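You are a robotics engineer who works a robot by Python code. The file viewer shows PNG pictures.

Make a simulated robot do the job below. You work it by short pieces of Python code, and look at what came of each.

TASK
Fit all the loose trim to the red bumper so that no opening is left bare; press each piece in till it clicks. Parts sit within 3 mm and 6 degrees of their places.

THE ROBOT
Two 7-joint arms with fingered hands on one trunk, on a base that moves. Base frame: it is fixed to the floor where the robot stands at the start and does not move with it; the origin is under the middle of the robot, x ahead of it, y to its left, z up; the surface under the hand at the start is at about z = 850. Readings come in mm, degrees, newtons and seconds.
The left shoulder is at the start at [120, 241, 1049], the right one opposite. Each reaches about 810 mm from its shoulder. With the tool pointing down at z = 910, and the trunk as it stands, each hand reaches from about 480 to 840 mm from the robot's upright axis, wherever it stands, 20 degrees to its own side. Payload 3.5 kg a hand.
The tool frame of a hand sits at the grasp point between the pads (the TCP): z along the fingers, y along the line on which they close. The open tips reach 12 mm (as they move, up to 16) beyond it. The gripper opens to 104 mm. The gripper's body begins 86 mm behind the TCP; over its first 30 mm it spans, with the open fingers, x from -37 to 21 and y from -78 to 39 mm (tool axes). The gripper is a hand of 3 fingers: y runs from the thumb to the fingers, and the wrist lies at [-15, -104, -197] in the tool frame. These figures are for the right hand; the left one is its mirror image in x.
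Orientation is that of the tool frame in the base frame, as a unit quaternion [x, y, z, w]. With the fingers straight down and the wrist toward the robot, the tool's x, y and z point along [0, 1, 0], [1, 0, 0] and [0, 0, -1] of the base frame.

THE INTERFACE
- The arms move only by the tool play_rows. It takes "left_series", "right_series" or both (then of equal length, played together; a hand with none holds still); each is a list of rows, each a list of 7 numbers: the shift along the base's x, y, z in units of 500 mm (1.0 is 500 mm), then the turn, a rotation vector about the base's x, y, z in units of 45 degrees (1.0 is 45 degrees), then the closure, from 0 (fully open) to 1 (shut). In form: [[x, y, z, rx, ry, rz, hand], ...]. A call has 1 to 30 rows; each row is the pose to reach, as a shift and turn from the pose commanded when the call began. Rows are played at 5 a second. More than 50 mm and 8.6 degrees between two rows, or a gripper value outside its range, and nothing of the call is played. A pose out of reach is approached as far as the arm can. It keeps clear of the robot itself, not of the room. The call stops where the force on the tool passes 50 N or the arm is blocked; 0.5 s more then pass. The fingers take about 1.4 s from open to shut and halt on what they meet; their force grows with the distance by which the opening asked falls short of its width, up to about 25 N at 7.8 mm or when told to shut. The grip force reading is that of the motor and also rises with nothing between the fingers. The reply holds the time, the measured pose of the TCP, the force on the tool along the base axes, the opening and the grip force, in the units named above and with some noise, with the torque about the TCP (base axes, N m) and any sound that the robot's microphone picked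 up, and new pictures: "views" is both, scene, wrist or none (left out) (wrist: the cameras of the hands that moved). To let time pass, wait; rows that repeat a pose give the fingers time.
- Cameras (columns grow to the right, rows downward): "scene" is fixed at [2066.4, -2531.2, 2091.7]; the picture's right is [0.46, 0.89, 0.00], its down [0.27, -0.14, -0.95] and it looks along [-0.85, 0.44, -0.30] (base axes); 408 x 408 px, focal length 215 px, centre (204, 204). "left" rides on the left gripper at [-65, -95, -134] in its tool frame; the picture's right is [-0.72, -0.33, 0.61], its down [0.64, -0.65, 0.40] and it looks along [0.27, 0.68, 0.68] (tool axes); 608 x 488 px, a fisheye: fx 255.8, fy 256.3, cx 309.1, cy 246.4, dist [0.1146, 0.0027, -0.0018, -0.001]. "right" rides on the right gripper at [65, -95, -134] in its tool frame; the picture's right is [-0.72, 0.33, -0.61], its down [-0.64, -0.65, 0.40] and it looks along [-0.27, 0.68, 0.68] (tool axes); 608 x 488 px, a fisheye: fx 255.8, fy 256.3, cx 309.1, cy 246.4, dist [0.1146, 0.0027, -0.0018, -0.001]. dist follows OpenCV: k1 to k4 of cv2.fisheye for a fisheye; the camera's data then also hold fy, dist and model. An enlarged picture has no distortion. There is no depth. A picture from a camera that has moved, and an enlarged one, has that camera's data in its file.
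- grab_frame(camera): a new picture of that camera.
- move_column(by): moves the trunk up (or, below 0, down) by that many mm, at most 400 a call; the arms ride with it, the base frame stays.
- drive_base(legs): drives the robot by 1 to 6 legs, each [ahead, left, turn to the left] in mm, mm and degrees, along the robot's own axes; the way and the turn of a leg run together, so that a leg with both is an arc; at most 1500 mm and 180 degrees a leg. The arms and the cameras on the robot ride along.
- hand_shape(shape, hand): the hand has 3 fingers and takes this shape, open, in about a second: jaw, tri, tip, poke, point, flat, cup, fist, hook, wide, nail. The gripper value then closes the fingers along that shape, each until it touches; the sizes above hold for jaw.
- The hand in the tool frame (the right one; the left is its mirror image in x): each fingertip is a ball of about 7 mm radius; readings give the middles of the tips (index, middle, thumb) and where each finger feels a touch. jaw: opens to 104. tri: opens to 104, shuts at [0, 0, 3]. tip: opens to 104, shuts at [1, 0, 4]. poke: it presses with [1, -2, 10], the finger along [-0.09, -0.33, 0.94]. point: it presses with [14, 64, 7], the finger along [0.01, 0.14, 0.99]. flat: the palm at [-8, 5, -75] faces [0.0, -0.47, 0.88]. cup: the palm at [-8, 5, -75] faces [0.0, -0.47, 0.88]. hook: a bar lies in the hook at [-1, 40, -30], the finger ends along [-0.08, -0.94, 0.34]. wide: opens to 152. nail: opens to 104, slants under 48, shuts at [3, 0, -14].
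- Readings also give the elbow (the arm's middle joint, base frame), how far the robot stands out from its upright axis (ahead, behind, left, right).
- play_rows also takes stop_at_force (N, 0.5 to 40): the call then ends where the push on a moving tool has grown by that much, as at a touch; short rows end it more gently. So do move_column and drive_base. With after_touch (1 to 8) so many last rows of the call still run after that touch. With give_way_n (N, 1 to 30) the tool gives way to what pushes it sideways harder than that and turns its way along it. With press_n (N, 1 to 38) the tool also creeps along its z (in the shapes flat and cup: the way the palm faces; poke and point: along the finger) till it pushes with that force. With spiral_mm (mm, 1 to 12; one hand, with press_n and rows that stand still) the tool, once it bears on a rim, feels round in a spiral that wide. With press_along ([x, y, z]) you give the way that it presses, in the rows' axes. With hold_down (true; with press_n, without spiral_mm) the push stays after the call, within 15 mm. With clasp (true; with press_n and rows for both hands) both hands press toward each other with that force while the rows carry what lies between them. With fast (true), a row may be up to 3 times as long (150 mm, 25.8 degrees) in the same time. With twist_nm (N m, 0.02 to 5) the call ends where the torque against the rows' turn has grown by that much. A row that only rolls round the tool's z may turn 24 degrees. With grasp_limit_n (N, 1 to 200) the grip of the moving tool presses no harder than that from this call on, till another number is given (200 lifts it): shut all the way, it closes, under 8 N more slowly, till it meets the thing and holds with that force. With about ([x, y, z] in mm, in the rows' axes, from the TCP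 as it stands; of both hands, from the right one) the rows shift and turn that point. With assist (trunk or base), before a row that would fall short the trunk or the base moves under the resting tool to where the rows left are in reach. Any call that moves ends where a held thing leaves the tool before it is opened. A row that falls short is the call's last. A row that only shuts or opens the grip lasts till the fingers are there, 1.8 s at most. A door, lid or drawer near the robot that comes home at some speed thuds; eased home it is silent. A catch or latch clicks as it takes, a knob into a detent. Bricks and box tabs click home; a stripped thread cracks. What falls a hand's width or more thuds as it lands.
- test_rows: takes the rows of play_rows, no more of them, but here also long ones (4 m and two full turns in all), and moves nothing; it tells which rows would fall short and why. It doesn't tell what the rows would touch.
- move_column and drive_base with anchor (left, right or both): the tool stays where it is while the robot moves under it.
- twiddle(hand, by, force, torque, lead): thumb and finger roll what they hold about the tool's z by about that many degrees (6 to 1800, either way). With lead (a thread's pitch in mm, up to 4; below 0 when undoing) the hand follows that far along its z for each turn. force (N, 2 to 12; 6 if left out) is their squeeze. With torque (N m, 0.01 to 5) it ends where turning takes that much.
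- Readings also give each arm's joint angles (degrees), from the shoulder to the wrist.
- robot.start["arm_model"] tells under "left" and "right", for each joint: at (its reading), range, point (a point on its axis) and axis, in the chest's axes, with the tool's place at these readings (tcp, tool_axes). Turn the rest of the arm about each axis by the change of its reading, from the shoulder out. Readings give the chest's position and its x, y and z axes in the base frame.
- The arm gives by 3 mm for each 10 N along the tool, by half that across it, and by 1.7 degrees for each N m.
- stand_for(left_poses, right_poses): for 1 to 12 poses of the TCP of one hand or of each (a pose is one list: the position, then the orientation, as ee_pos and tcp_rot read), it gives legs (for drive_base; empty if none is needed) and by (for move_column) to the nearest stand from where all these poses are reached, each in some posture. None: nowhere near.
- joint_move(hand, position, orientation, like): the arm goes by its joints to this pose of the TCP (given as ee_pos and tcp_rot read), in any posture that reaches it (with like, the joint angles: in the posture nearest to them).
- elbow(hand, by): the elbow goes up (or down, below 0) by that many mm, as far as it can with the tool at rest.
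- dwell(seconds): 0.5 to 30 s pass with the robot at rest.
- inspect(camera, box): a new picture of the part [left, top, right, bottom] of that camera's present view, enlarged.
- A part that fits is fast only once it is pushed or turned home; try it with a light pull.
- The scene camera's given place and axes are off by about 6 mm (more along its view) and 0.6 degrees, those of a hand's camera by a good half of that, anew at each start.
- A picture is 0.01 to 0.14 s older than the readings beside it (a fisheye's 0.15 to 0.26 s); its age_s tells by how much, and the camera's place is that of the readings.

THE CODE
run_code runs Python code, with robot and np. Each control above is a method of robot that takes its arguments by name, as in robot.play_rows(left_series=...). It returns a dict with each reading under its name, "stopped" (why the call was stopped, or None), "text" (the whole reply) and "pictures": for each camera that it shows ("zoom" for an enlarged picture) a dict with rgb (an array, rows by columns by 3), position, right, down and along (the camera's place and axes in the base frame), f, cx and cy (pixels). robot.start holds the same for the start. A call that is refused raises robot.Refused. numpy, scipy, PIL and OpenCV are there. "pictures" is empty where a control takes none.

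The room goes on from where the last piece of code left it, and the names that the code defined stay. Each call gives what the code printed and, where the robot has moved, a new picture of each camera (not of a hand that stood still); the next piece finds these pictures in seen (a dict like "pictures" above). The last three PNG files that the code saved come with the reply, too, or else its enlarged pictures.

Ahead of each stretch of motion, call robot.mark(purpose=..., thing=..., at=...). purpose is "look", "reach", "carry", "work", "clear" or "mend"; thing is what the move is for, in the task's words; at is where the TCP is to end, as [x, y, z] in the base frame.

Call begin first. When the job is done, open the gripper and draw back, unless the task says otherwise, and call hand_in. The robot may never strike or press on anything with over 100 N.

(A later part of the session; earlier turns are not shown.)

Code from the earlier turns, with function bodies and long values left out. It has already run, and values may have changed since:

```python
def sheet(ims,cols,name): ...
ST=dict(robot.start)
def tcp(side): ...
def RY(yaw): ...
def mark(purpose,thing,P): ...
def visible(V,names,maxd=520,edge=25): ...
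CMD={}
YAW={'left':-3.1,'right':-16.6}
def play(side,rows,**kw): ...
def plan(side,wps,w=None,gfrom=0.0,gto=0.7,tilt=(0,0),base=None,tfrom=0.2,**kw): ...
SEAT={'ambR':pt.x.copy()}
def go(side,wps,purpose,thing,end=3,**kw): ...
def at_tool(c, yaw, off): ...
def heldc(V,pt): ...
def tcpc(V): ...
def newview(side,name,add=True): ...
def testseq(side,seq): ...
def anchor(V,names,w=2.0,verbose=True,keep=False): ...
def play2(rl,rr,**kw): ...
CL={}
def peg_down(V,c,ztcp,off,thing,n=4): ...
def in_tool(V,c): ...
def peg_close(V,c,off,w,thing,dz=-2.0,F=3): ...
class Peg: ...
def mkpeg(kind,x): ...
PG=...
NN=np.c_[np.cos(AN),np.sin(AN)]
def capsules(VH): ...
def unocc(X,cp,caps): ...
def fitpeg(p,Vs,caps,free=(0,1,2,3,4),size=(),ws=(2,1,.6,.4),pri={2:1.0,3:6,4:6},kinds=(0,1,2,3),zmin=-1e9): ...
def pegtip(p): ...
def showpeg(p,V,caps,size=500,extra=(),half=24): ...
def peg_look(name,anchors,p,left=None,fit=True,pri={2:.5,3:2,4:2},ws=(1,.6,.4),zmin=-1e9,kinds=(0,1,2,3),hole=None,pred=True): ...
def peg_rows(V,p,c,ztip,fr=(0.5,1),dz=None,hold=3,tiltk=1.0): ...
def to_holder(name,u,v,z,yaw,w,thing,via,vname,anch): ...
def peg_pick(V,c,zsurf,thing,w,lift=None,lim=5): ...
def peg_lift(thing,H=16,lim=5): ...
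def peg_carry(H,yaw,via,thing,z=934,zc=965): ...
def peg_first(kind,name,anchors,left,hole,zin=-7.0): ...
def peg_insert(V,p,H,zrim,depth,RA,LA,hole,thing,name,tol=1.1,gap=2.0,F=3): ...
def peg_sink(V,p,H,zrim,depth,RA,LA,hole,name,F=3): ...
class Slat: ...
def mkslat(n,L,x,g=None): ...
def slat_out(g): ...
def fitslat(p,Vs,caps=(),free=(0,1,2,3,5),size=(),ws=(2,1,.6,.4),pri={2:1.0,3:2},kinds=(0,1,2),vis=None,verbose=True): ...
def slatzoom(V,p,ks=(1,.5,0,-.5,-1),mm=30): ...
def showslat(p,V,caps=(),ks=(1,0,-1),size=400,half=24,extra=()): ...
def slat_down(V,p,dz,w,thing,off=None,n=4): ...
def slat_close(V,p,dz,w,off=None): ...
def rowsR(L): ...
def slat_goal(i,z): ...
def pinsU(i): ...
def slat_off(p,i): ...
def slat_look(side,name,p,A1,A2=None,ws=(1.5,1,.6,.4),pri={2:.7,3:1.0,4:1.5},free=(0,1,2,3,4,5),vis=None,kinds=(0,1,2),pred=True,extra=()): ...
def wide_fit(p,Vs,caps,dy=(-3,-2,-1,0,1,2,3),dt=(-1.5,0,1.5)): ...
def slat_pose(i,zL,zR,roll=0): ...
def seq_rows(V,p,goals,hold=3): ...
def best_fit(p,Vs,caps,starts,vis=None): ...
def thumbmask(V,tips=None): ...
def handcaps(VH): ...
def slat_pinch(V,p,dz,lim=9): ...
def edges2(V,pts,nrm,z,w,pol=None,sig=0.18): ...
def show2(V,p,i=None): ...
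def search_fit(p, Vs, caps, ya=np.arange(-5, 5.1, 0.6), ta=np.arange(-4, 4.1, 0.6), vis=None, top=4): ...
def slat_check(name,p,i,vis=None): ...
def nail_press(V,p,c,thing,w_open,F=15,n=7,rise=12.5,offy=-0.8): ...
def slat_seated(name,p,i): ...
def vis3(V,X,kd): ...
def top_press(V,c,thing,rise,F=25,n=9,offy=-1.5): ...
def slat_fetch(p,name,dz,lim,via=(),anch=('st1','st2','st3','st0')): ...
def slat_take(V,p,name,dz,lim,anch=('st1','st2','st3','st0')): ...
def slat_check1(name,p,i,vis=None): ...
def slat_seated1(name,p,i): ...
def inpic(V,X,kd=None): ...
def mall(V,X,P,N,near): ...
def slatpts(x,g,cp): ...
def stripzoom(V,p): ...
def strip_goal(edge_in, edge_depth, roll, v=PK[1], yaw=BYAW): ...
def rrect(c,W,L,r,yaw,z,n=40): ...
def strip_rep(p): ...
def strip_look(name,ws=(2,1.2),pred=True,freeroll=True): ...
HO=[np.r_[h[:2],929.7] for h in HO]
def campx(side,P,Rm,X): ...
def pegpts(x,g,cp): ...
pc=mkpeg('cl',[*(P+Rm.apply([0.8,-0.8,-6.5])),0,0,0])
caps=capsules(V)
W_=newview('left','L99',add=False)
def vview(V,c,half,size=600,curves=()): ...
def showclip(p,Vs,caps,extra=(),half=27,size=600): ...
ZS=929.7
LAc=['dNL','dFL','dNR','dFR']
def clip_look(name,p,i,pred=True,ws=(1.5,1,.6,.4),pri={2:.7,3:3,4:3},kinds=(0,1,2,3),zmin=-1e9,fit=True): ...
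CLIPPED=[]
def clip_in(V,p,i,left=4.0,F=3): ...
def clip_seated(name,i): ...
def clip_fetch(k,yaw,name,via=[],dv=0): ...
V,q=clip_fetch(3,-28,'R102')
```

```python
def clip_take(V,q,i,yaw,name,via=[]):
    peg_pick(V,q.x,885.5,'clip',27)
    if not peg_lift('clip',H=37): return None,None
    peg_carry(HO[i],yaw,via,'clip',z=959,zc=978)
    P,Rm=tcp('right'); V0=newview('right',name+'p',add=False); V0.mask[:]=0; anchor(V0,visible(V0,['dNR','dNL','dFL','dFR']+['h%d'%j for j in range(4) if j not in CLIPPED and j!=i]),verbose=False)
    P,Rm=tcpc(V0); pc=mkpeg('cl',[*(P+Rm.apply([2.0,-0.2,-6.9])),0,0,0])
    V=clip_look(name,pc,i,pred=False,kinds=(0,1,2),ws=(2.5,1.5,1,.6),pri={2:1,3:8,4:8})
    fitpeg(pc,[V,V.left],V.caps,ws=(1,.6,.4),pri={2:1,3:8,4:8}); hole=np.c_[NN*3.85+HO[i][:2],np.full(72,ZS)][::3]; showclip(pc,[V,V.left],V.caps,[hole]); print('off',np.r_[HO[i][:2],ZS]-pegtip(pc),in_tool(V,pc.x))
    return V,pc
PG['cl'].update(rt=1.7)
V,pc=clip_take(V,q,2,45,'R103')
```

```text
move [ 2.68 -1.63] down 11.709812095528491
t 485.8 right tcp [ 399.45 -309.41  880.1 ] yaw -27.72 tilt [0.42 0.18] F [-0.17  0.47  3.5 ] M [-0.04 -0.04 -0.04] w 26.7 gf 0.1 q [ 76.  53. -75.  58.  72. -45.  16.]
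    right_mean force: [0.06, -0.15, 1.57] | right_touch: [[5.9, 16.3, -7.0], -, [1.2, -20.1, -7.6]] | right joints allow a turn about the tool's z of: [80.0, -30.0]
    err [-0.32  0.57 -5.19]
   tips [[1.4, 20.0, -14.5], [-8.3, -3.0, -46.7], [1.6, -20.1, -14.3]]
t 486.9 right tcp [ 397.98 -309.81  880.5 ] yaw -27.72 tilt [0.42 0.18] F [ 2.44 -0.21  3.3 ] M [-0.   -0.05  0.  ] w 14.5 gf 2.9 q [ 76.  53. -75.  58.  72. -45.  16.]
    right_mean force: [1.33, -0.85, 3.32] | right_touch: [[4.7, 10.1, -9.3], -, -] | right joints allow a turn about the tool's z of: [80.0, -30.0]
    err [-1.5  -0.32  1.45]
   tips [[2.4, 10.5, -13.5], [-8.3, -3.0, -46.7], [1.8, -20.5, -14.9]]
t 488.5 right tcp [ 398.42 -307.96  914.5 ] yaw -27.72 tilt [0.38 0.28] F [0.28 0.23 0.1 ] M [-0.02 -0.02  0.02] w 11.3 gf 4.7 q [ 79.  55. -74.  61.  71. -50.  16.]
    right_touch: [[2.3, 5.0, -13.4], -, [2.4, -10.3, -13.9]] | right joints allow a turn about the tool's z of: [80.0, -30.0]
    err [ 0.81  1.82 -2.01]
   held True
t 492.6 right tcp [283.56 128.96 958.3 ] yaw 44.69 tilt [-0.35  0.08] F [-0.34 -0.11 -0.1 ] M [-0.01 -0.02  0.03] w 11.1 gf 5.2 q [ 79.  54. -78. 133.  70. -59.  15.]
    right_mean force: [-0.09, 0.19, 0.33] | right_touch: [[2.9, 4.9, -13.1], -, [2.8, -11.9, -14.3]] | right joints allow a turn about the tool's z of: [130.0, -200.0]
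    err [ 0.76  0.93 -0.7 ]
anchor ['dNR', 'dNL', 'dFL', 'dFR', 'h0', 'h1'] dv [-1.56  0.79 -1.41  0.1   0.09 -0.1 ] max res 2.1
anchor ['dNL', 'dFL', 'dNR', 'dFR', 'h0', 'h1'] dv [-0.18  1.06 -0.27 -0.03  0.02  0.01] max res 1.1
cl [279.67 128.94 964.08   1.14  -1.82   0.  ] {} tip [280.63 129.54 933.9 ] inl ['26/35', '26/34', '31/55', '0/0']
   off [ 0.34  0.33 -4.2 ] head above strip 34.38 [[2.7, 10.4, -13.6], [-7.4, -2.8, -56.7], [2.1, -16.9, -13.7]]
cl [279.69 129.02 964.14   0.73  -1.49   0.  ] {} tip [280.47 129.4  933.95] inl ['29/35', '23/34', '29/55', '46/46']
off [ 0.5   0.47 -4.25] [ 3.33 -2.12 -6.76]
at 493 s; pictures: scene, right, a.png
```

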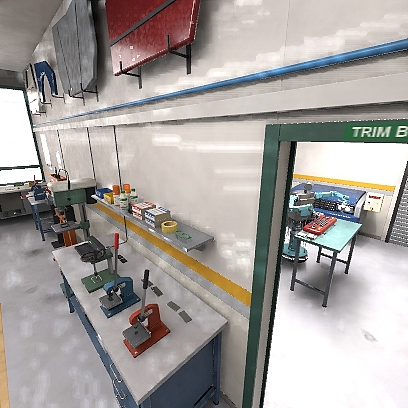

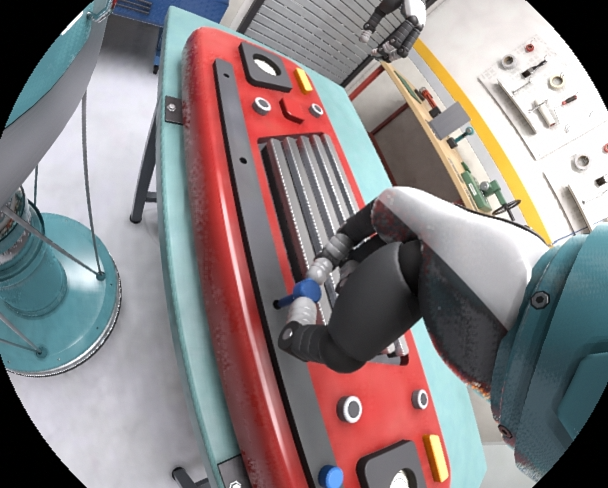

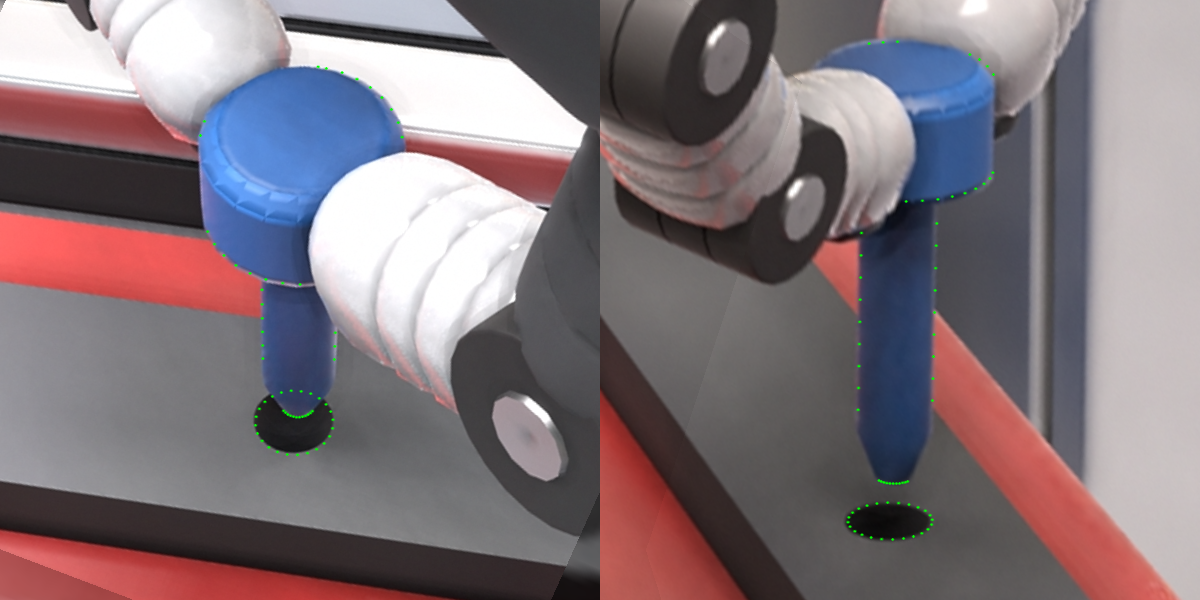

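```python
r=clip_in(V,pc,2,left=4.0,F=3.5)
V=clip_look('R104',pc,2,kinds=(0,1))
```

```text
in hand [ 3.33 -2.12 -6.76] yaw -44.62
   delta [ 1.1   0.77 -1.83] [-0.73  1.49  0.  ]
t 495.6 right tcp [283.97 129.99 926.6 ] yaw 44.55 tilt [-1.02  1.42] F [ 0.49 -0.46 -0.1 ] M [ 0.03 -0.02  0.  ] w 11.1 gf 4.8 q [ 76.  52. -81. 131.  67. -58.  14.]
    right_mean force: [0.01, -0.08, 0.07] | right_touch: [[3.1, 5.0, -13.3], -, [3.0, -11.2, -14.4]] | right joints allow a turn about the tool's z of: [130.0, -200.0]
    err [ 0.06  1.19 -1.87]
anchor ['dNR', 'dNL', 'dFL', 'dFR', 'h0', 'h1'] dv [-1.01  0.89 -0.77  0.05  0.14 -0.07] max res 2.1
   pred [281.09 130.22 934.19   0.11  -0.19   0.03] tip [281.19 130.28 903.99]
anchor ['dNL', 'dFL', 'dNR', 'dFR', 'h0', 'h1'] dv [-0.15  1.13 -0.2  -0.03  0.03  0.01] max res 1.1
cl [281.25 129.99 934.2    0.46  -2.49   0.03] {} tip [282.56 130.23 904.03] inl ['28/37', '15/33', '0/0', '0/0']
   off [-1.59 -0.35 25.67] head above strip 4.50 [[2.7, 10.4, -13.6], [-7.4, -2.8, -56.7], [2.1, -16.9, -13.7]]
at 496 s; pictures: scene, right, a.png
```

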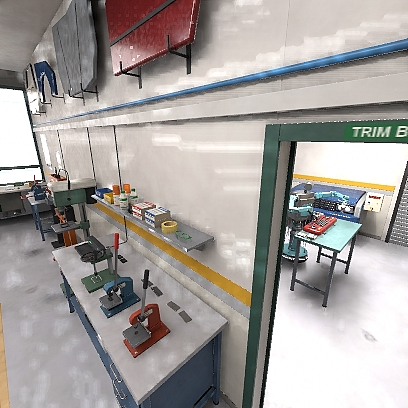

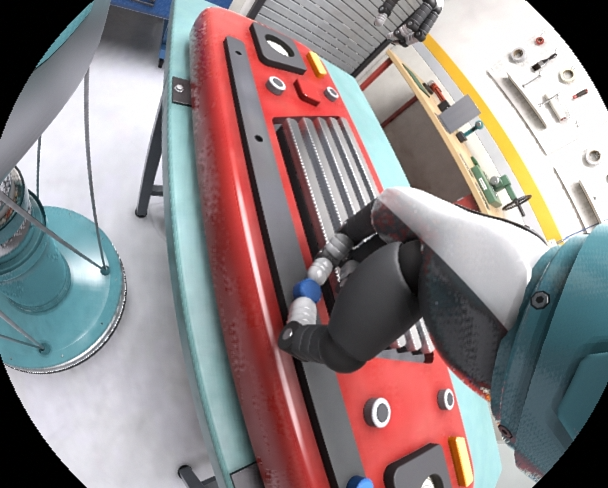

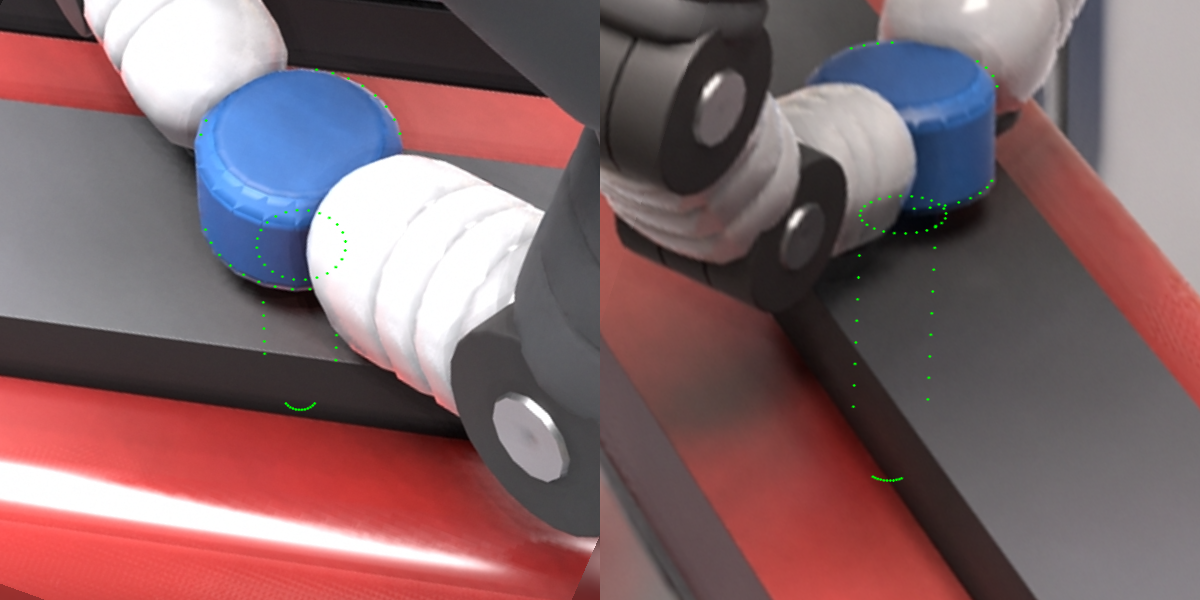

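```python
r=nail_press(V,pc,HO[2],'clip',24,F=18,n=8,rise=12.5,offy=-1.7)
V,q=clip_seated('R105',2)
```

```text
t 499.1 right tcp [284.68 129.57 939.4 ] yaw 44.55 tilt [-1.02  1.42] F [-0.72 -0.31  0.2 ] M [-0.01  0.01  0.04] w 0.3 gf 25.0 q [ 77.  53. -80. 132.  69. -59.  14.]
    right joints allow a turn about the tool's z of: [130.0, -200.0]
    err [ 1.41  0.92 -1.57]
   tips [[3.7, 3.7, -14.4], [-9.0, -4.0, -48.3], [3.6, -7.4, -15.3]]
t 500.8 right tcp [283.35 129.65 931.7 ] yaw 44.69 tilt [-0.71  0.83] F [-1.34 -2.73 17.3 ] M [0.09 0.05 0.01] w 0.3 gf 25.4 q [ 76.  53. -80. 131.  67. -58.  14.]
    right_mean force: [-0.89, -2.49, 13.39] | right joints allow a turn about the tool's z of: [130.0, -200.0] | heard: snap
    err [ 0.08  1.   -9.27]
   tips [[5.3, 3.3, -14.4], [-8.7, -2.5, -59.7], [3.4, -7.3, -16.0]]
anchor ['dNR', 'dNL', 'dFL', 'dFR', 'h0', 'h1'] dv [-1.47  0.82 -0.99  0.12  0.16 -0.08] max res 2.0
anchor ['dNL', 'dFL', 'dNR', 'dFR', 'h0', 'h1'] dv [-0.42 -0.6  -0.13 -0.01  0.07  0.03] max res 1.1
cl [280.71 129.87 929.94   0.11   0.91   0.  ] {} tip [280.23 129.92 899.74] inl ['4/6', '48/60', '0/0', '0/0']
   off [ 0.74 -0.05 29.96] head above strip 0.24 [[5.3, 3.3, -14.4], [-8.7, -2.5, -59.7], [3.4, -7.3, -16.0]]
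at 501 s; pictures: scene, right, a.png
```

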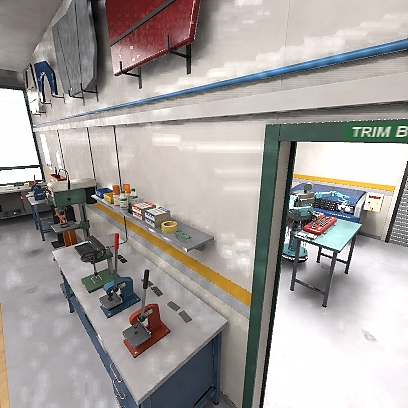

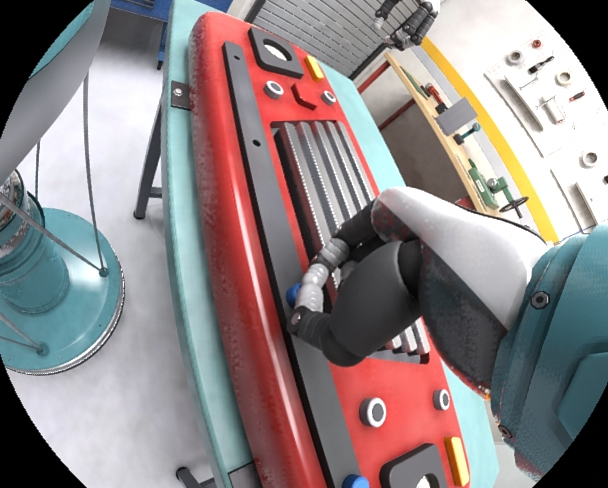

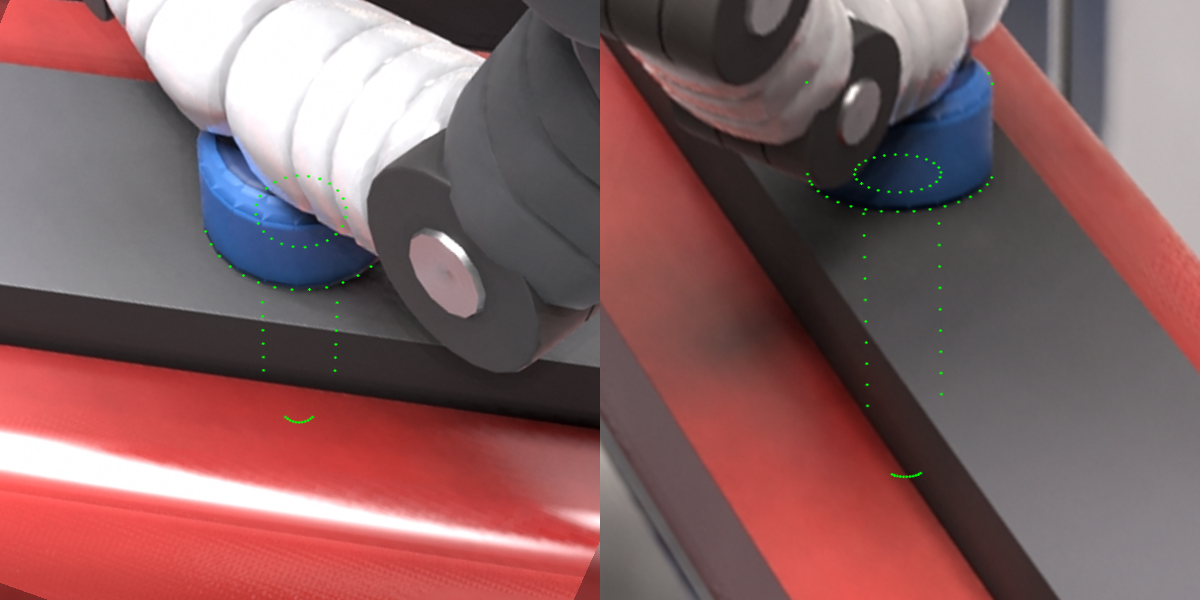

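```python
CLIPPED.append(2); SEAT['clip2']=q.x.copy()
V,q=clip_fetch(0,-28,'R106')
```

```text
t 504.7 right tcp [ 443.59 -263.93  889.7 ] yaw -27.80 tilt [0.59 0.37] F [ 0.38 -0.11 -0.2 ] M [0.02 0.02 0.02] w 27.3 gf 0.1 q [ 77.  46. -73.  58.  64. -50.  24.]
    right_mean force: [0.03, 0.16, -0.03] | right joints allow a turn about the tool's z of: [70.0, -30.0]
    err [ 0.46 -2.04 -2.8 ]
cl [ 445.4  -258.45  885.5     0.      0.      0.  ] {} tip [ 445.4  -258.45  855.3 ] inl ['34/35', '25/27', '0/0', '0/0']
[ 4.3  -1.34  2.75] [[1.3, 21.1, -14.2], [-9.0, -4.1, -46.9], [1.6, -22.4, -15.5]]
at 505 s; pictures: scene, right, a.png
```

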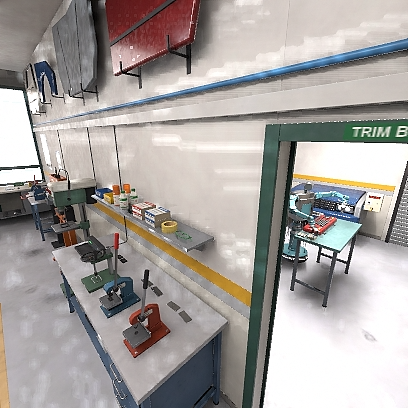

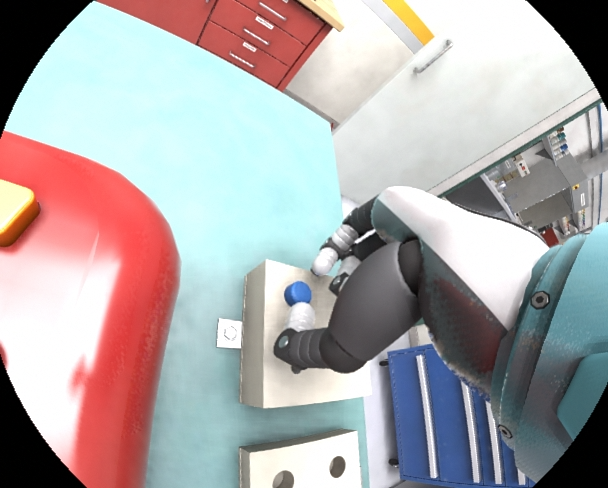

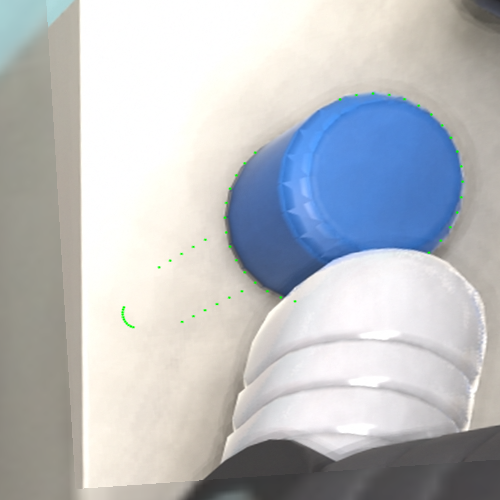

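```python
print(testseq('right',[(440,-260,978,-25),(280,264,983,52),(280,264,959,55),(280,264,926,55)]))
q.x[:2]-=[0.5,0.2]
V,pc=clip_take(V,q,1,55,'R107')
```

```text
every row is in reach
   move [-0.39  1.45] down 9.904855234980118
t 506.3 right tcp [ 444.76 -262.09  878.9 ] yaw -27.88 tilt [0.68 0.16] F [ 0.42 -1.38  2.5 ] M [-0.02 -0.08 -0.04] w 27.8 gf 0.1 q [ 76.  46. -73.  58.  63. -48.  24.]
    right_mean force: [-0.1, -0.38, 1.06] | right_touch: [[6.0, 15.7, -7.7], -, -] | right joints allow a turn about the tool's z of: [70.0, -30.0]
    err [ 2.03 -1.66 -8.2 ]
   tips [[1.4, 19.9, -13.9], [-9.0, -4.1, -46.9], [1.6, -22.4, -15.5]]
t 508.6 right tcp [ 444.42 -262.19  879.1 ] yaw -27.88 tilt [0.68 0.16] F [0.62 0.34 4.  ] M [-0.06 -0.07 -0.01] w 12.7 gf 5.2 q [ 76.  46. -73.  58.  63. -48.  24.]
    right_mean force: [1.15, 0.19, 3.04] | right_touch: [[3.6, 9.5, -9.6], -, [2.1, -9.8, -14.8]] | right joints allow a turn about the tool's z of: [70.0, -30.0]
    err [-0.34 -0.11  0.2 ]
   tips [[3.0, 11.0, -14.4], [-8.6, -4.2, -55.2], [2.3, -15.5, -15.2]]
t 510.4 right tcp [ 445.53 -261.27  915.2 ] yaw -27.80 tilt [0.59 0.37] F [0.06 1.24 0.5 ] M [ 0.01 -0.06  0.02] w 13.1 gf 2.8 q [ 79.  47. -72.  60.  63. -53.  24.]
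    right_touch: [[1.5, 5.9, -13.7], -, [2.2, -11.0, -14.8]] | right joints allow a turn about the tool's z of: [70.0, -40.0]
    err [1.2  0.97 0.3 ]
   held True
t 514.9 right tcp [280.23 262.69 956.4 ] yaw 54.87 tilt [-0.31 -0.11] F [-0.07  0.12  0.1 ] M [-0.02 -0.03  0.  ] w 12.3 gf 2.7 q [ 80.  28. -82. 130.  62. -67.  26.]
    right_mean force: [-0.15, 0.18, 0.01] | right_touch: [[2.1, 4.9, -13.1], -, [1.7, -11.0, -12.9]] | right joints allow a turn about the tool's z of: [10.0, -200.0]
    err [-2.41  0.31 -2.6 ]
anchor ['dNL', 'h0'] dv [-1.    0.84 -1.55 -0.02 -0.05 -0.06] max res 1.2
anchor ['dNL', 'dFL', 'dNR', 'dFR', 'h0'] dv [-0.13  0.16 -0.38 -0.02  0.03  0.01] max res 0.7
cl [279.14 262.42 964.01  -0.42   2.44   0.  ] {} tip [277.85 262.2  933.84] inl ['22/27', '13/16', '34/45', '0/0']
   off [ 2.66  1.68 -4.14] head above strip 34.31 [[4.2, 10.2, -14.2], [-9.4, -2.6, -54.2], [2.3, -17.0, -14.8]]
cl [279.07 262.37 964.09   0.42   1.7    0.  ] {} tip [278.17 262.59 933.9 ] inl ['22/27', '12/16', '23/45', '45/45']
off [ 2.33  1.28 -4.2 ] [ 1.38 -1.73 -6.75]
at 515 s; pictures: scene, right, a.png
```

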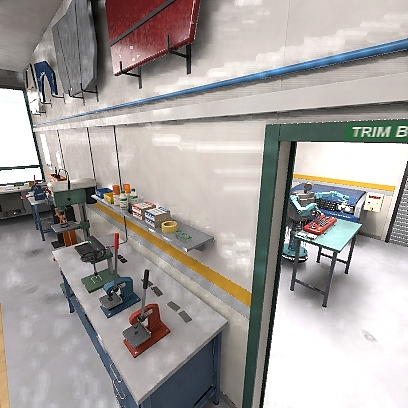

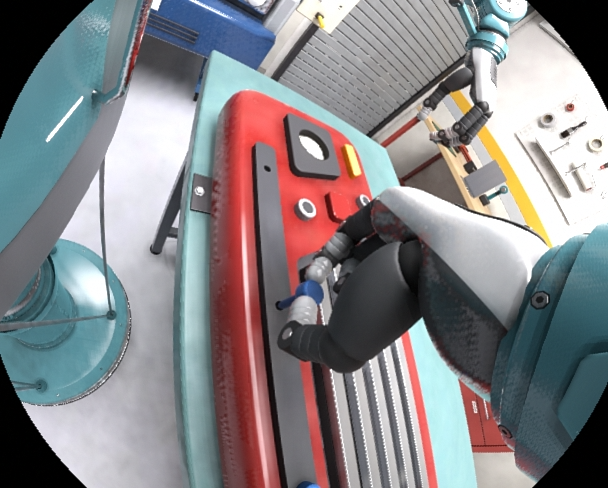

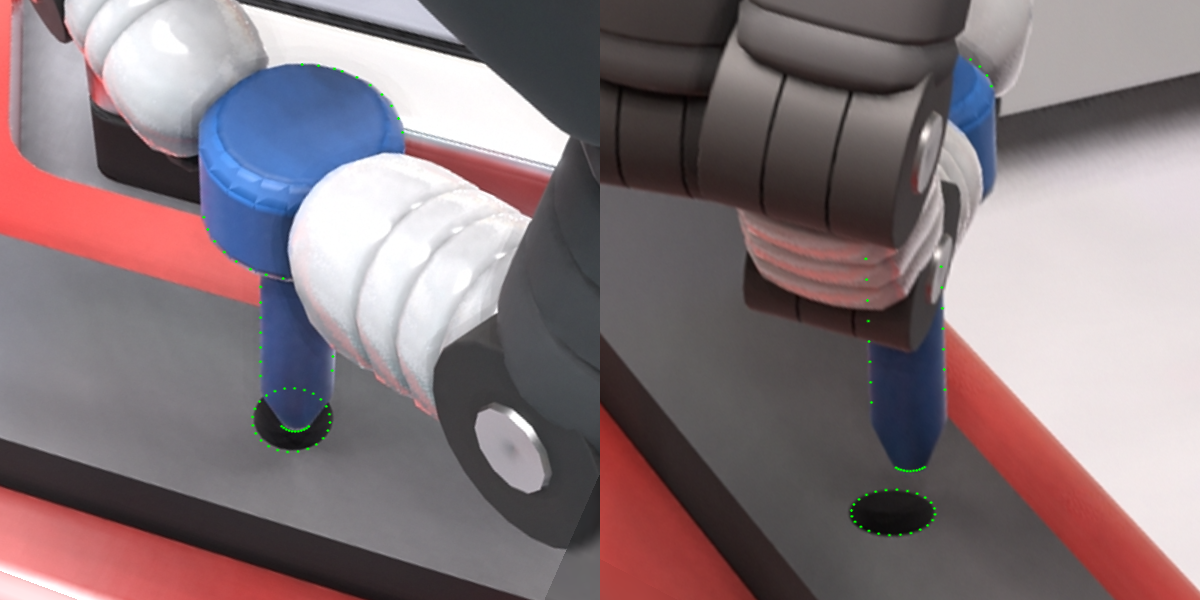

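```python
r=clip_in(V,pc,1,left=4.0,F=3.5)
V=clip_look('R108',pc,1,kinds=(0,1))
```

```text
in hand [ 1.38 -1.73 -6.75] yaw -54.95
   delta [ 1.64  1.45 -1.63] [-0.42 -1.7   0.  ]
t 517.9 right tcp [283.02 264.36 927.9 ] yaw 54.98 tilt [-0.65 -1.6 ] F [ 0.11  0.38 -0.6 ] M [ 0.   -0.03  0.03] w 12.3 gf 2.6 q [ 76.  28. -84. 129.  55. -65.  26.]
    right_mean force: [0.33, 0.05, -0.05] | right_touch: [[1.7, 6.5, -13.5], -, [1.5, -10.7, -14.1]] | right joints allow a turn about the tool's z of: [10.0, -200.0]
    err [-1.25  0.53 -0.77]
anchor ['dNL', 'h0'] dv [-0.39  0.78 -2.19 -0.01  0.   -0.09] max res 1.8
   pred [281.26 263.28 935.18   0.12   0.27  -0.01] tip [281.12 263.34 904.98]
anchor ['dNL', 'dFL', 'dNR', 'dFR', 'h0'] dv [-0.29  0.25 -0.52 -0.03  0.04  0.01] max res 1.1
cl [281.41 263.22 935.07   1.61  -2.08  -0.01] {} tip [282.5  264.07 904.9 ] inl ['26/30', '8/16', '0/0', '0/0']
   off [-2.  -0.2 24.8] head above strip 5.37 [[4.2, 10.2, -14.2], [-9.4, -2.6, -54.2], [2.3, -17.0, -14.8]]
at 518 s; pictures: scene, right, a.png
```

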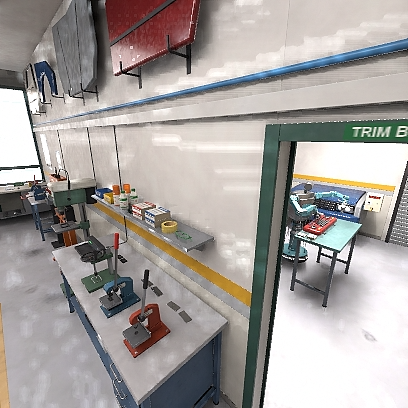

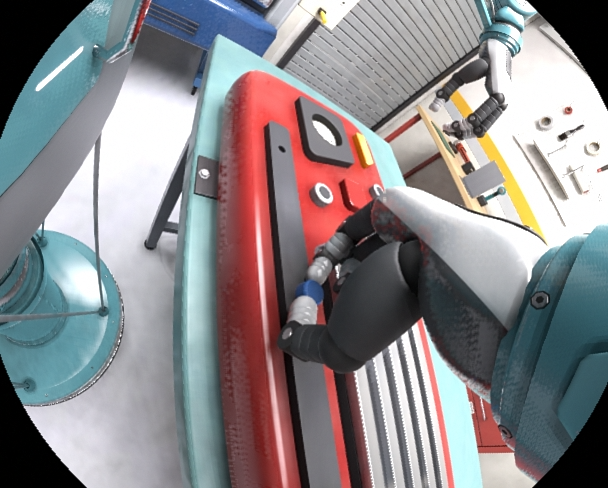

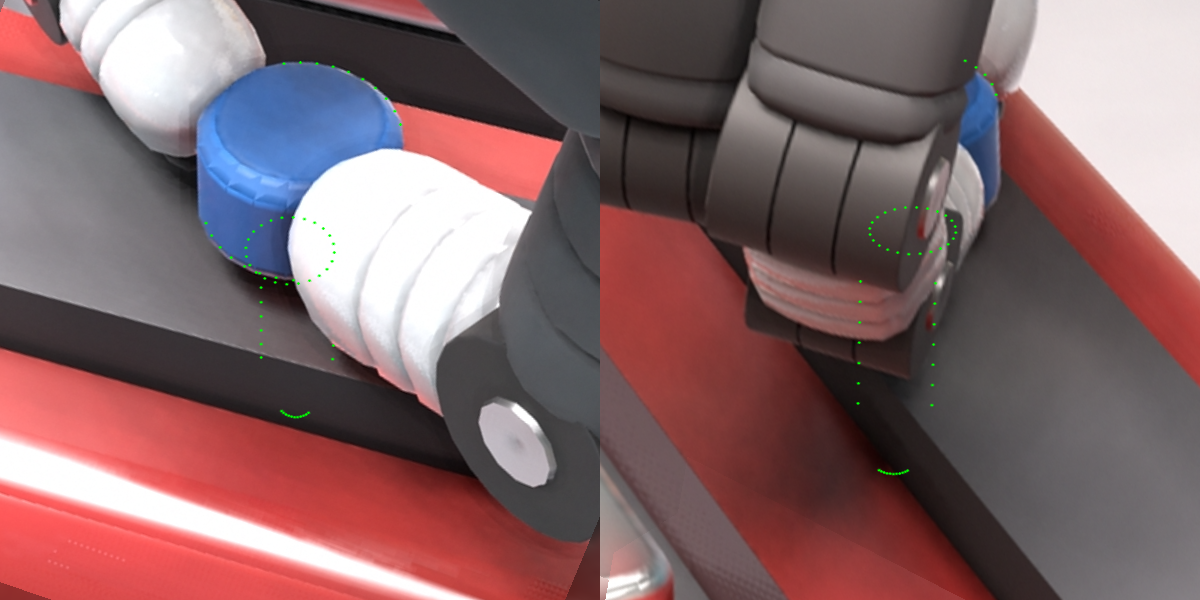

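```python
r=nail_press(V,pc,pc.x[:2]*.5+HO[1][:2]*.5,'clip',24,F=18,n=8,rise=12.5,offy=-1.7)
V,q=clip_seated('R109',1)
print(testseq('right',[(280,264,965,52),(444,-305,945,-42),(444,-305,878,-42),(444,-305,978,-38),(280,397,983,62),(280,397,959,65),(280,397,926,65)]))
```

```text
t 521.3 right tcp [283.5  263.18 939.4 ] yaw 54.98 tilt [-0.65 -1.6 ] F [ 0.41 -0.02 -0.2 ] M [-0.02  0.01  0.01] w 0.1 gf 24.8 q [ 77.  28. -83. 130.  57. -66.  26.]
    right joints allow a turn about the tool's z of: [10.0, -200.0]
    err [-1.43 -0.15 -1.77]
   tips [[4.4, 3.6, -12.5], [-8.2, -4.2, -47.6], [1.7, -7.4, -15.4]]
t 523.1 right tcp [286.81 263.76 931.9 ] yaw 54.87 tilt [-0.08 -2.  ] F [-0.77 -2.59 19.4 ] M [0.11 0.06 0.01] w 0.1 gf 25.2 q [ 76.  28. -84. 129.  55. -64.  25.]
    right_mean force: [0.56, -2.01, 13.0] | right joints allow a turn about the tool's z of: [10.0, -200.0] | heard: snap
    err [ 1.87  0.43 -9.27]
   tips [[4.9, 2.6, -15.2], [-8.6, -2.4, -58.5], [3.0, -7.4, -16.1]]
anchor ['dNL', 'dFL', 'h0'] dv [-0.21  1.67 -2.1   0.   -0.02 -0.08] max res 1.4
anchor ['dNL', 'dFL', 'h0'] dv [-0.97  0.13 -1.63  0.03  0.01 -0.03] max res 1.1
cl [280.44 263.73 929.7    0.13   0.32   0.  ] {} tip [280.27 263.8  899.5 ] inl ['0/5', '48/63', '0/0', '0/0']
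   off [ 0.24  0.08 30.2 ] head above strip -0.00 [[4.9, 2.6, -15.2], [-8.6, -2.4, -58.5], [3.0, -7.4, -16.1]]
right hand would fall short: row 5, 6, 7 (row 5: the arm would meet the robot's body; short by 37.0 mm and 5.0 degrees; the last pose is in reach with the trunk moved by 50.0 mm; with assist the robot looks for a place from which the rows are in reach)
at 523 s; pictures: scene, right, a.png
```

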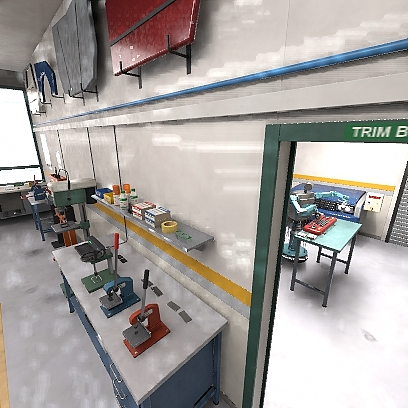

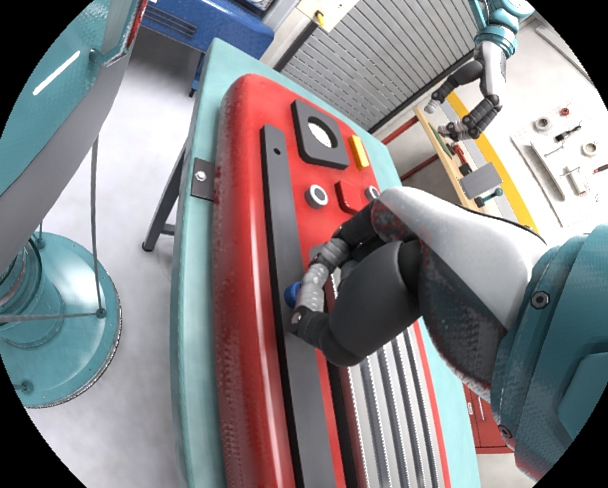

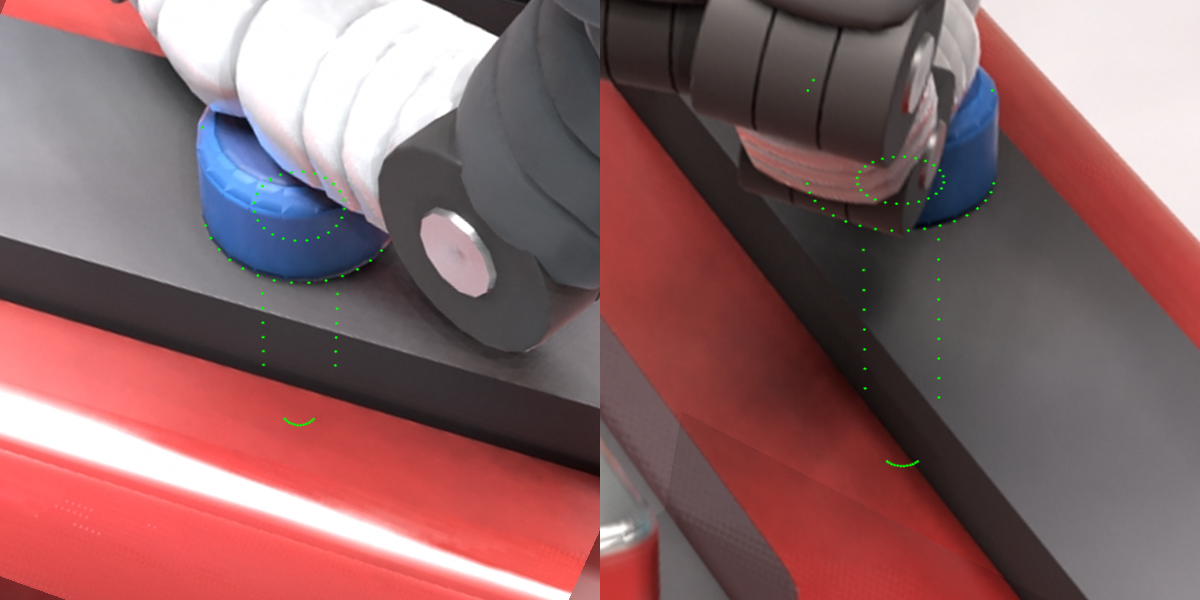

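```python
CLIPPED.append(1); SEAT['clip1']=q.x.copy()
for y in (75,85,95,105,115):
    print(y,testseq('right',[(280,264,965,52),(444,-305,945,-42),(444,-305,878,-42),(444,-305,978,-38),(370,100,980,35),(283,397,983,y-3),(283,397,959,y),(283,397,924,y),(277,399,924,y-3)])[:200])
```

```text
75 every row is in reach
85 every row is in reach
95 every row is in reach
105 every row is in reach
115 every row is in reach
at 523 s; pictures: scene
```

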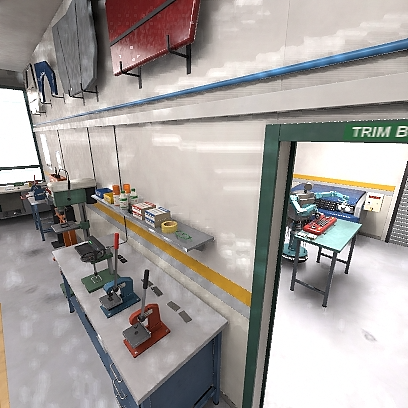

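```python
CL[1].x[:2]+=[0.8,0.3]
V,q=clip_fetch(1,-42,'R110')
```

```text
t 527.9 right tcp [ 442.71 -305.72  893.3 ] yaw -41.76 tilt [0.46 0.49] F [ 0.12 -0.66  0.2 ] M [-0.   -0.01  0.  ] w 26.1 gf 0.0 q [ 78.  42. -71.  48.  57. -53.  32.]
    right_mean force: [0.08, 0.05, -0.22] | right joints allow a turn about the tool's z of: [40.0, -30.0]
    err [-0.73  1.37  0.8 ]
cl [ 444.61 -305.72  885.5     0.      0.      0.  ] {} tip [ 444.61 -305.72  855.3 ] inl ['25/34', '20/23', '0/0', '0/0']
[0.74 2.03 7.39] [[2.9, 21.6, -12.9], [-9.2, -2.4, -47.0], [2.5, -21.5, -14.8]]
at 528 s; pictures: scene, right, a.png
```

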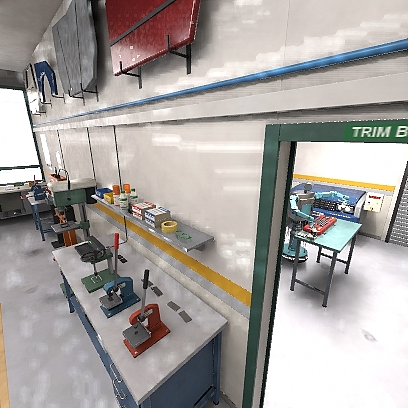

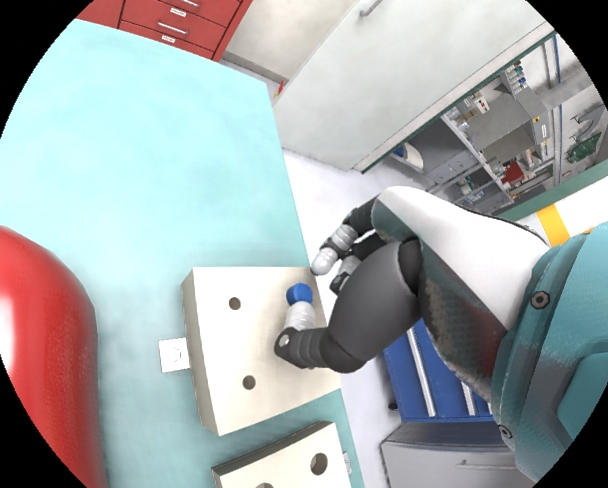

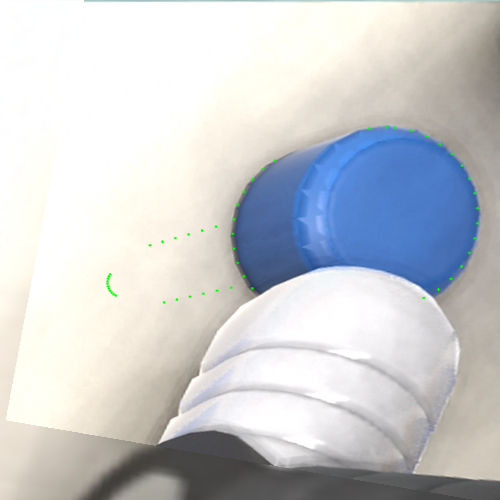

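```python
def peg_carry(H,yaw,via,thing,z=934,zc=965):
    P0=CMD['right'][0]; y0=YAW['right']; c=at_tool(H,yaw,(2.2,-1)); s=np.clip((yaw-y0)*.05,-3,3)
    go('right',[(P0[0],P0[1],zc,y0+s)]+via+[(c[0],c[1],zc+5,yaw-s),(c[0],c[1],z,yaw)],'carry',thing,end=4,vmax=46,wmax=8.0)
rows=plan('right',[(444,-306,978,-39),(370,100,980,38),(283,397,983,85),(283,397,959,88)],base=(np.array([444,-306,915.]),RY(-42)),end=4,vmax=46,wmax=8.0); print(len(rows))
assert len(rows)<=30
V,pc=clip_take(V,q,0,88,'R111',via=[(370,100,980,38)])
```

```text
25
   move [ 0.6  -3.29] down 14.618611437983418
t 529.4 right tcp [ 443.41 -309.68  878.7 ] yaw -41.67 tilt [0.49 0.38] F [ 0.33 -0.31  2.5 ] M [ 0.01 -0.09  0.01] w 26.4 gf 0.1 q [ 77.  40. -70.  44.  57. -50.  30.]
    right_mean force: [0.33, 0.39, 1.97] | right_touch: [[5.9, 15.2, -6.6], -, -] | right joints allow a turn about the tool's z of: [40.0, -20.0]
    err [-0.63  0.69 -3.68]
   tips [[1.8, 20.1, -13.6], [-9.2, -2.4, -47.0], [2.5, -21.5, -14.8]]
t 530.5 right tcp [ 444.09 -310.2   879.6 ] yaw -41.76 tilt [0.49 0.38] F [0.65 0.43 2.4 ] M [-0.02 -0.03 -0.01] w 14.7 gf 4.5 q [ 77.  40. -70.  44.  57. -50.  30.]
    right_mean force: [1.31, -0.41, 3.35] | right_touch: [[5.0, 10.4, -9.2], -, [3.6, -13.0, -15.2]] | right joints allow a turn about the tool's z of: [40.0, -20.0]
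    err [ 0.68 -0.52  0.9 ]
   tips [[2.4, 10.7, -14.5], [-9.2, -2.4, -47.0], [1.8, -18.4, -14.8]]
t 532.0 right tcp [ 442.89 -309.32  914.1 ] yaw -41.76 tilt [0.46 0.49] F [-0.26  0.18  0.2 ] M [-0.01 -0.04  0.02] w 13.3 gf 3.1 q [ 80.  43. -69.  49.  57. -55.  31.]
    right_touch: [[3.4, 5.7, -14.4], -, [2.3, -11.4, -14.5]] | right joints allow a turn about the tool's z of: [40.0, -30.0]
    err [-1.2   0.88 -2.5 ]
   held True
t 537.1 right tcp [281.38 399.57 958.5 ] yaw 87.54 tilt [-0.06 -0.34] F [-0.22 -0.04  0.9 ] M [ 0.02 -0.03 -0.01] w 13.2 gf 3.1 q [ 79.   1. -82. 106.  78. -65.  -7.]
    right_mean force: [-0.07, -0.06, -0.32] | right_touch: [[3.2, 5.5, -13.9], -, [2.7, -11.1, -15.5]] | right joints allow a turn about the tool's z of: [20.0, -80.0]
    err [-0.91  1.69 -0.5 ]
anchor ['dNL', 'dFL'] dv [-1.77 -0.12 -1.03  0.03 -0.03 -0.06] max res 0.6
anchor ['dNL', 'dFL', 'dNR', 'dFR'] dv [-0.51  0.76  0.61  0.03  0.04  0.01] max res 0.9
cl [278.69 400.32 963.86  -9.19   0.96   0.  ] {} tip [278.18 395.49 934.05] inl ['12/31', '10/33', '22/53', '0/0']
   off [ 1.87  1.46 -4.35] head above strip 34.16 [[4.1, 9.7, -13.9], [-9.3, -3.1, -53.5], [1.3, -16.9, -16.0]]
cl [278.78 400.16 963.77 -10.67   2.85   0.  ] {} tip [277.29 394.57 934.13] inl ['15/34', '10/33', '22/52', '16/44']
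off [ 2.76  2.38 -4.43] [ 2.46  0.51 -5.64]
at 537 s; pictures: scene, right, a.png
```

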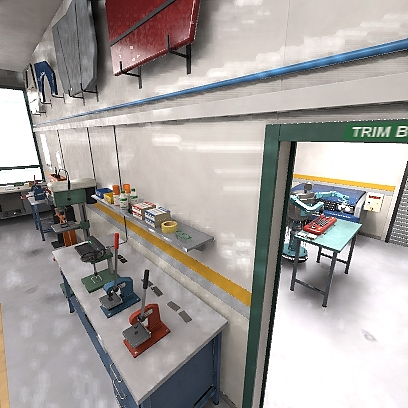

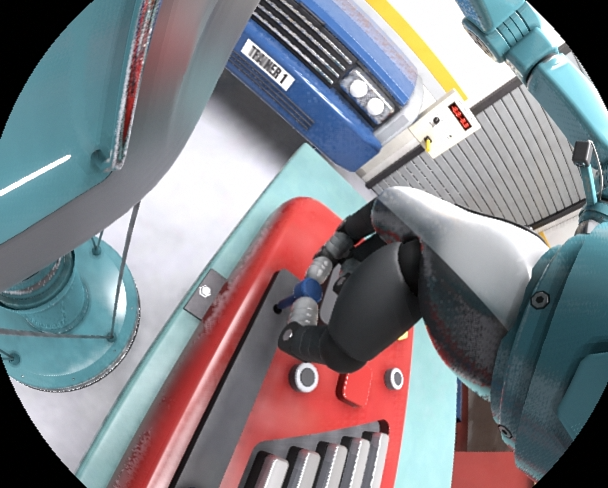

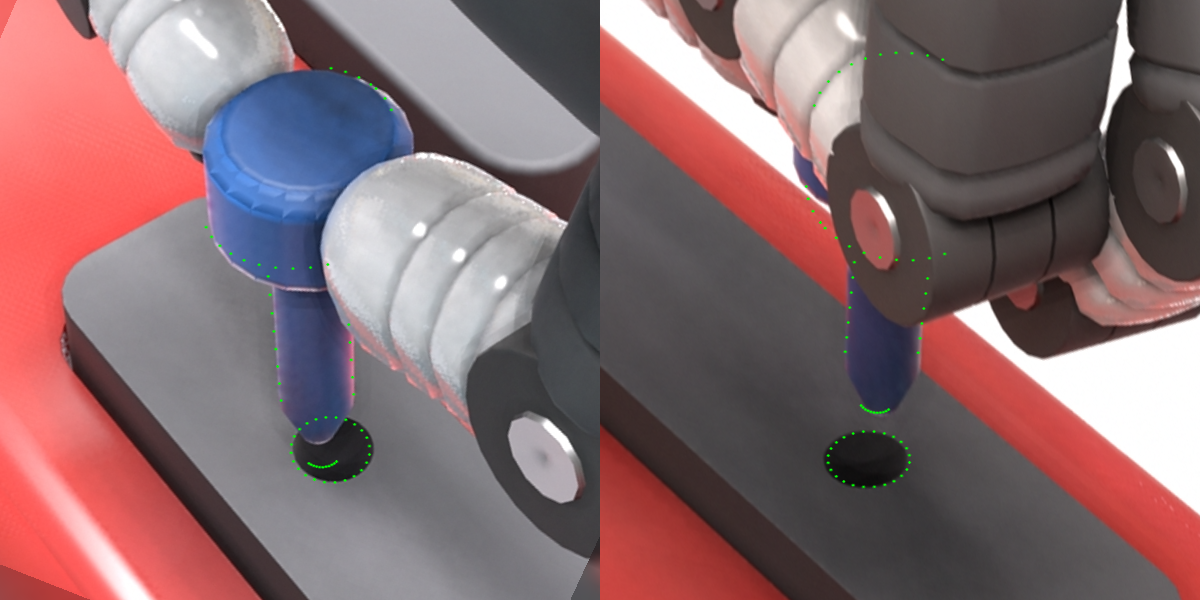

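```python
P,Rm=tcpc(V); pc=mkpeg('cl',[*(P+Rm.apply([2.3,-2.0,-6.8])),0,0,0])
def caps2(V):
    P,Rm=tcpc(V); f=lambda a:P+Rm.apply(a); return capsules(V)+[(f([3,27,-26]),f([3,40,-45]),13.5),(f([3,40,-45]),f([0,35,-80]),14),(f([-11,25,-45]),f([-11,35,-80]),14)]
V.caps=caps2(V)
fitpeg(pc,[V,V.left],V.caps,ws=(1.5,1,.6,.4),pri={2:.5,3:4,4:4})
hole=np.c_[NN*3.85+HO[0][:2],np.full(72,ZS)][::3]; showclip(pc,[V,V.left],V.caps,[hole]); print('off',np.r_[HO[0][:2],ZS]-pegtip(pc),in_tool(V,pc.x))
```

```text
cl [278.06 397.4  965.68  -2.02   0.16   0.  ] {} tip [277.98 396.33 935.5 ] inl ['17/18', '19/35', '15/46', '45/45']
off [ 2.07  0.62 -5.8 ] [ 3.06 -2.29 -7.56]
at 537 s; pictures: a.png
```

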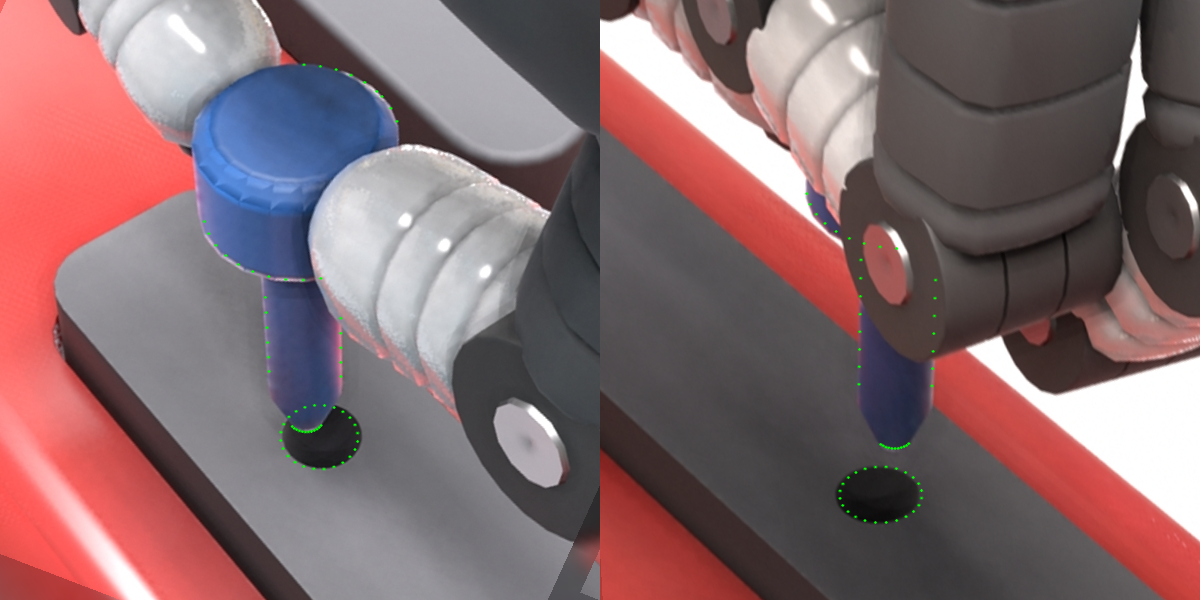

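```python
t=pegtip(pc); pc.x[3]=-1.3; pc.x[:3]+=t-pegtip(pc)
r=clip_in(V,pc,0,left=4.0,F=3.5)
V=clip_look('R112',pc,0,fit=False)
```

```text
in hand [ 3.04 -2.67 -7.57] yaw -87.69
   delta [ 2.01  0.11 -3.23] [ 1.3  -0.16  0.  ]
t 538.9 right tcp [283.22 400.48 953.2 ] yaw 87.54 tilt [ 1.43 -0.47] F [ 0.15  0.16 -0.1 ] M [-0.04  0.01  0.01] w 12.2 gf 3.6 q [ 79.   2. -83. 106.  78. -63.  -8.]
    right_touch: [[3.0, 5.9, -12.8], -, [2.4, -11.7, -14.7]] | right joints allow a turn about the tool's z of: [20.0, -80.0] | stopped in row 6 (right hand): the force on the tool changed by as much as was asked; the commanded pose now lies on the row's line, as far along as the tool got
    err [-1.08  2.5  26.13]
anchor ['dNL', 'dFL'] dv [-0.72 -0.14 -2.3   0.01  0.03 -0.08] max res 0.7
   pred [281.01 396.88 960.82   0.16  -0.14  -0.03] tip [281.08 396.96 930.63]
anchor ['dNL', 'dFL', 'dNR', 'dFR'] dv [-0.48  0.89  0.65  0.03  0.04  0.01] max res 0.9
   off [-1.03 -0.01 -0.93] head above strip 31.12 [[4.3, 10.2, -14.5], [-9.3, -3.1, -53.5], [3.8, -16.9, -14.8]]
at 539 s; pictures: scene, right, a.png
```

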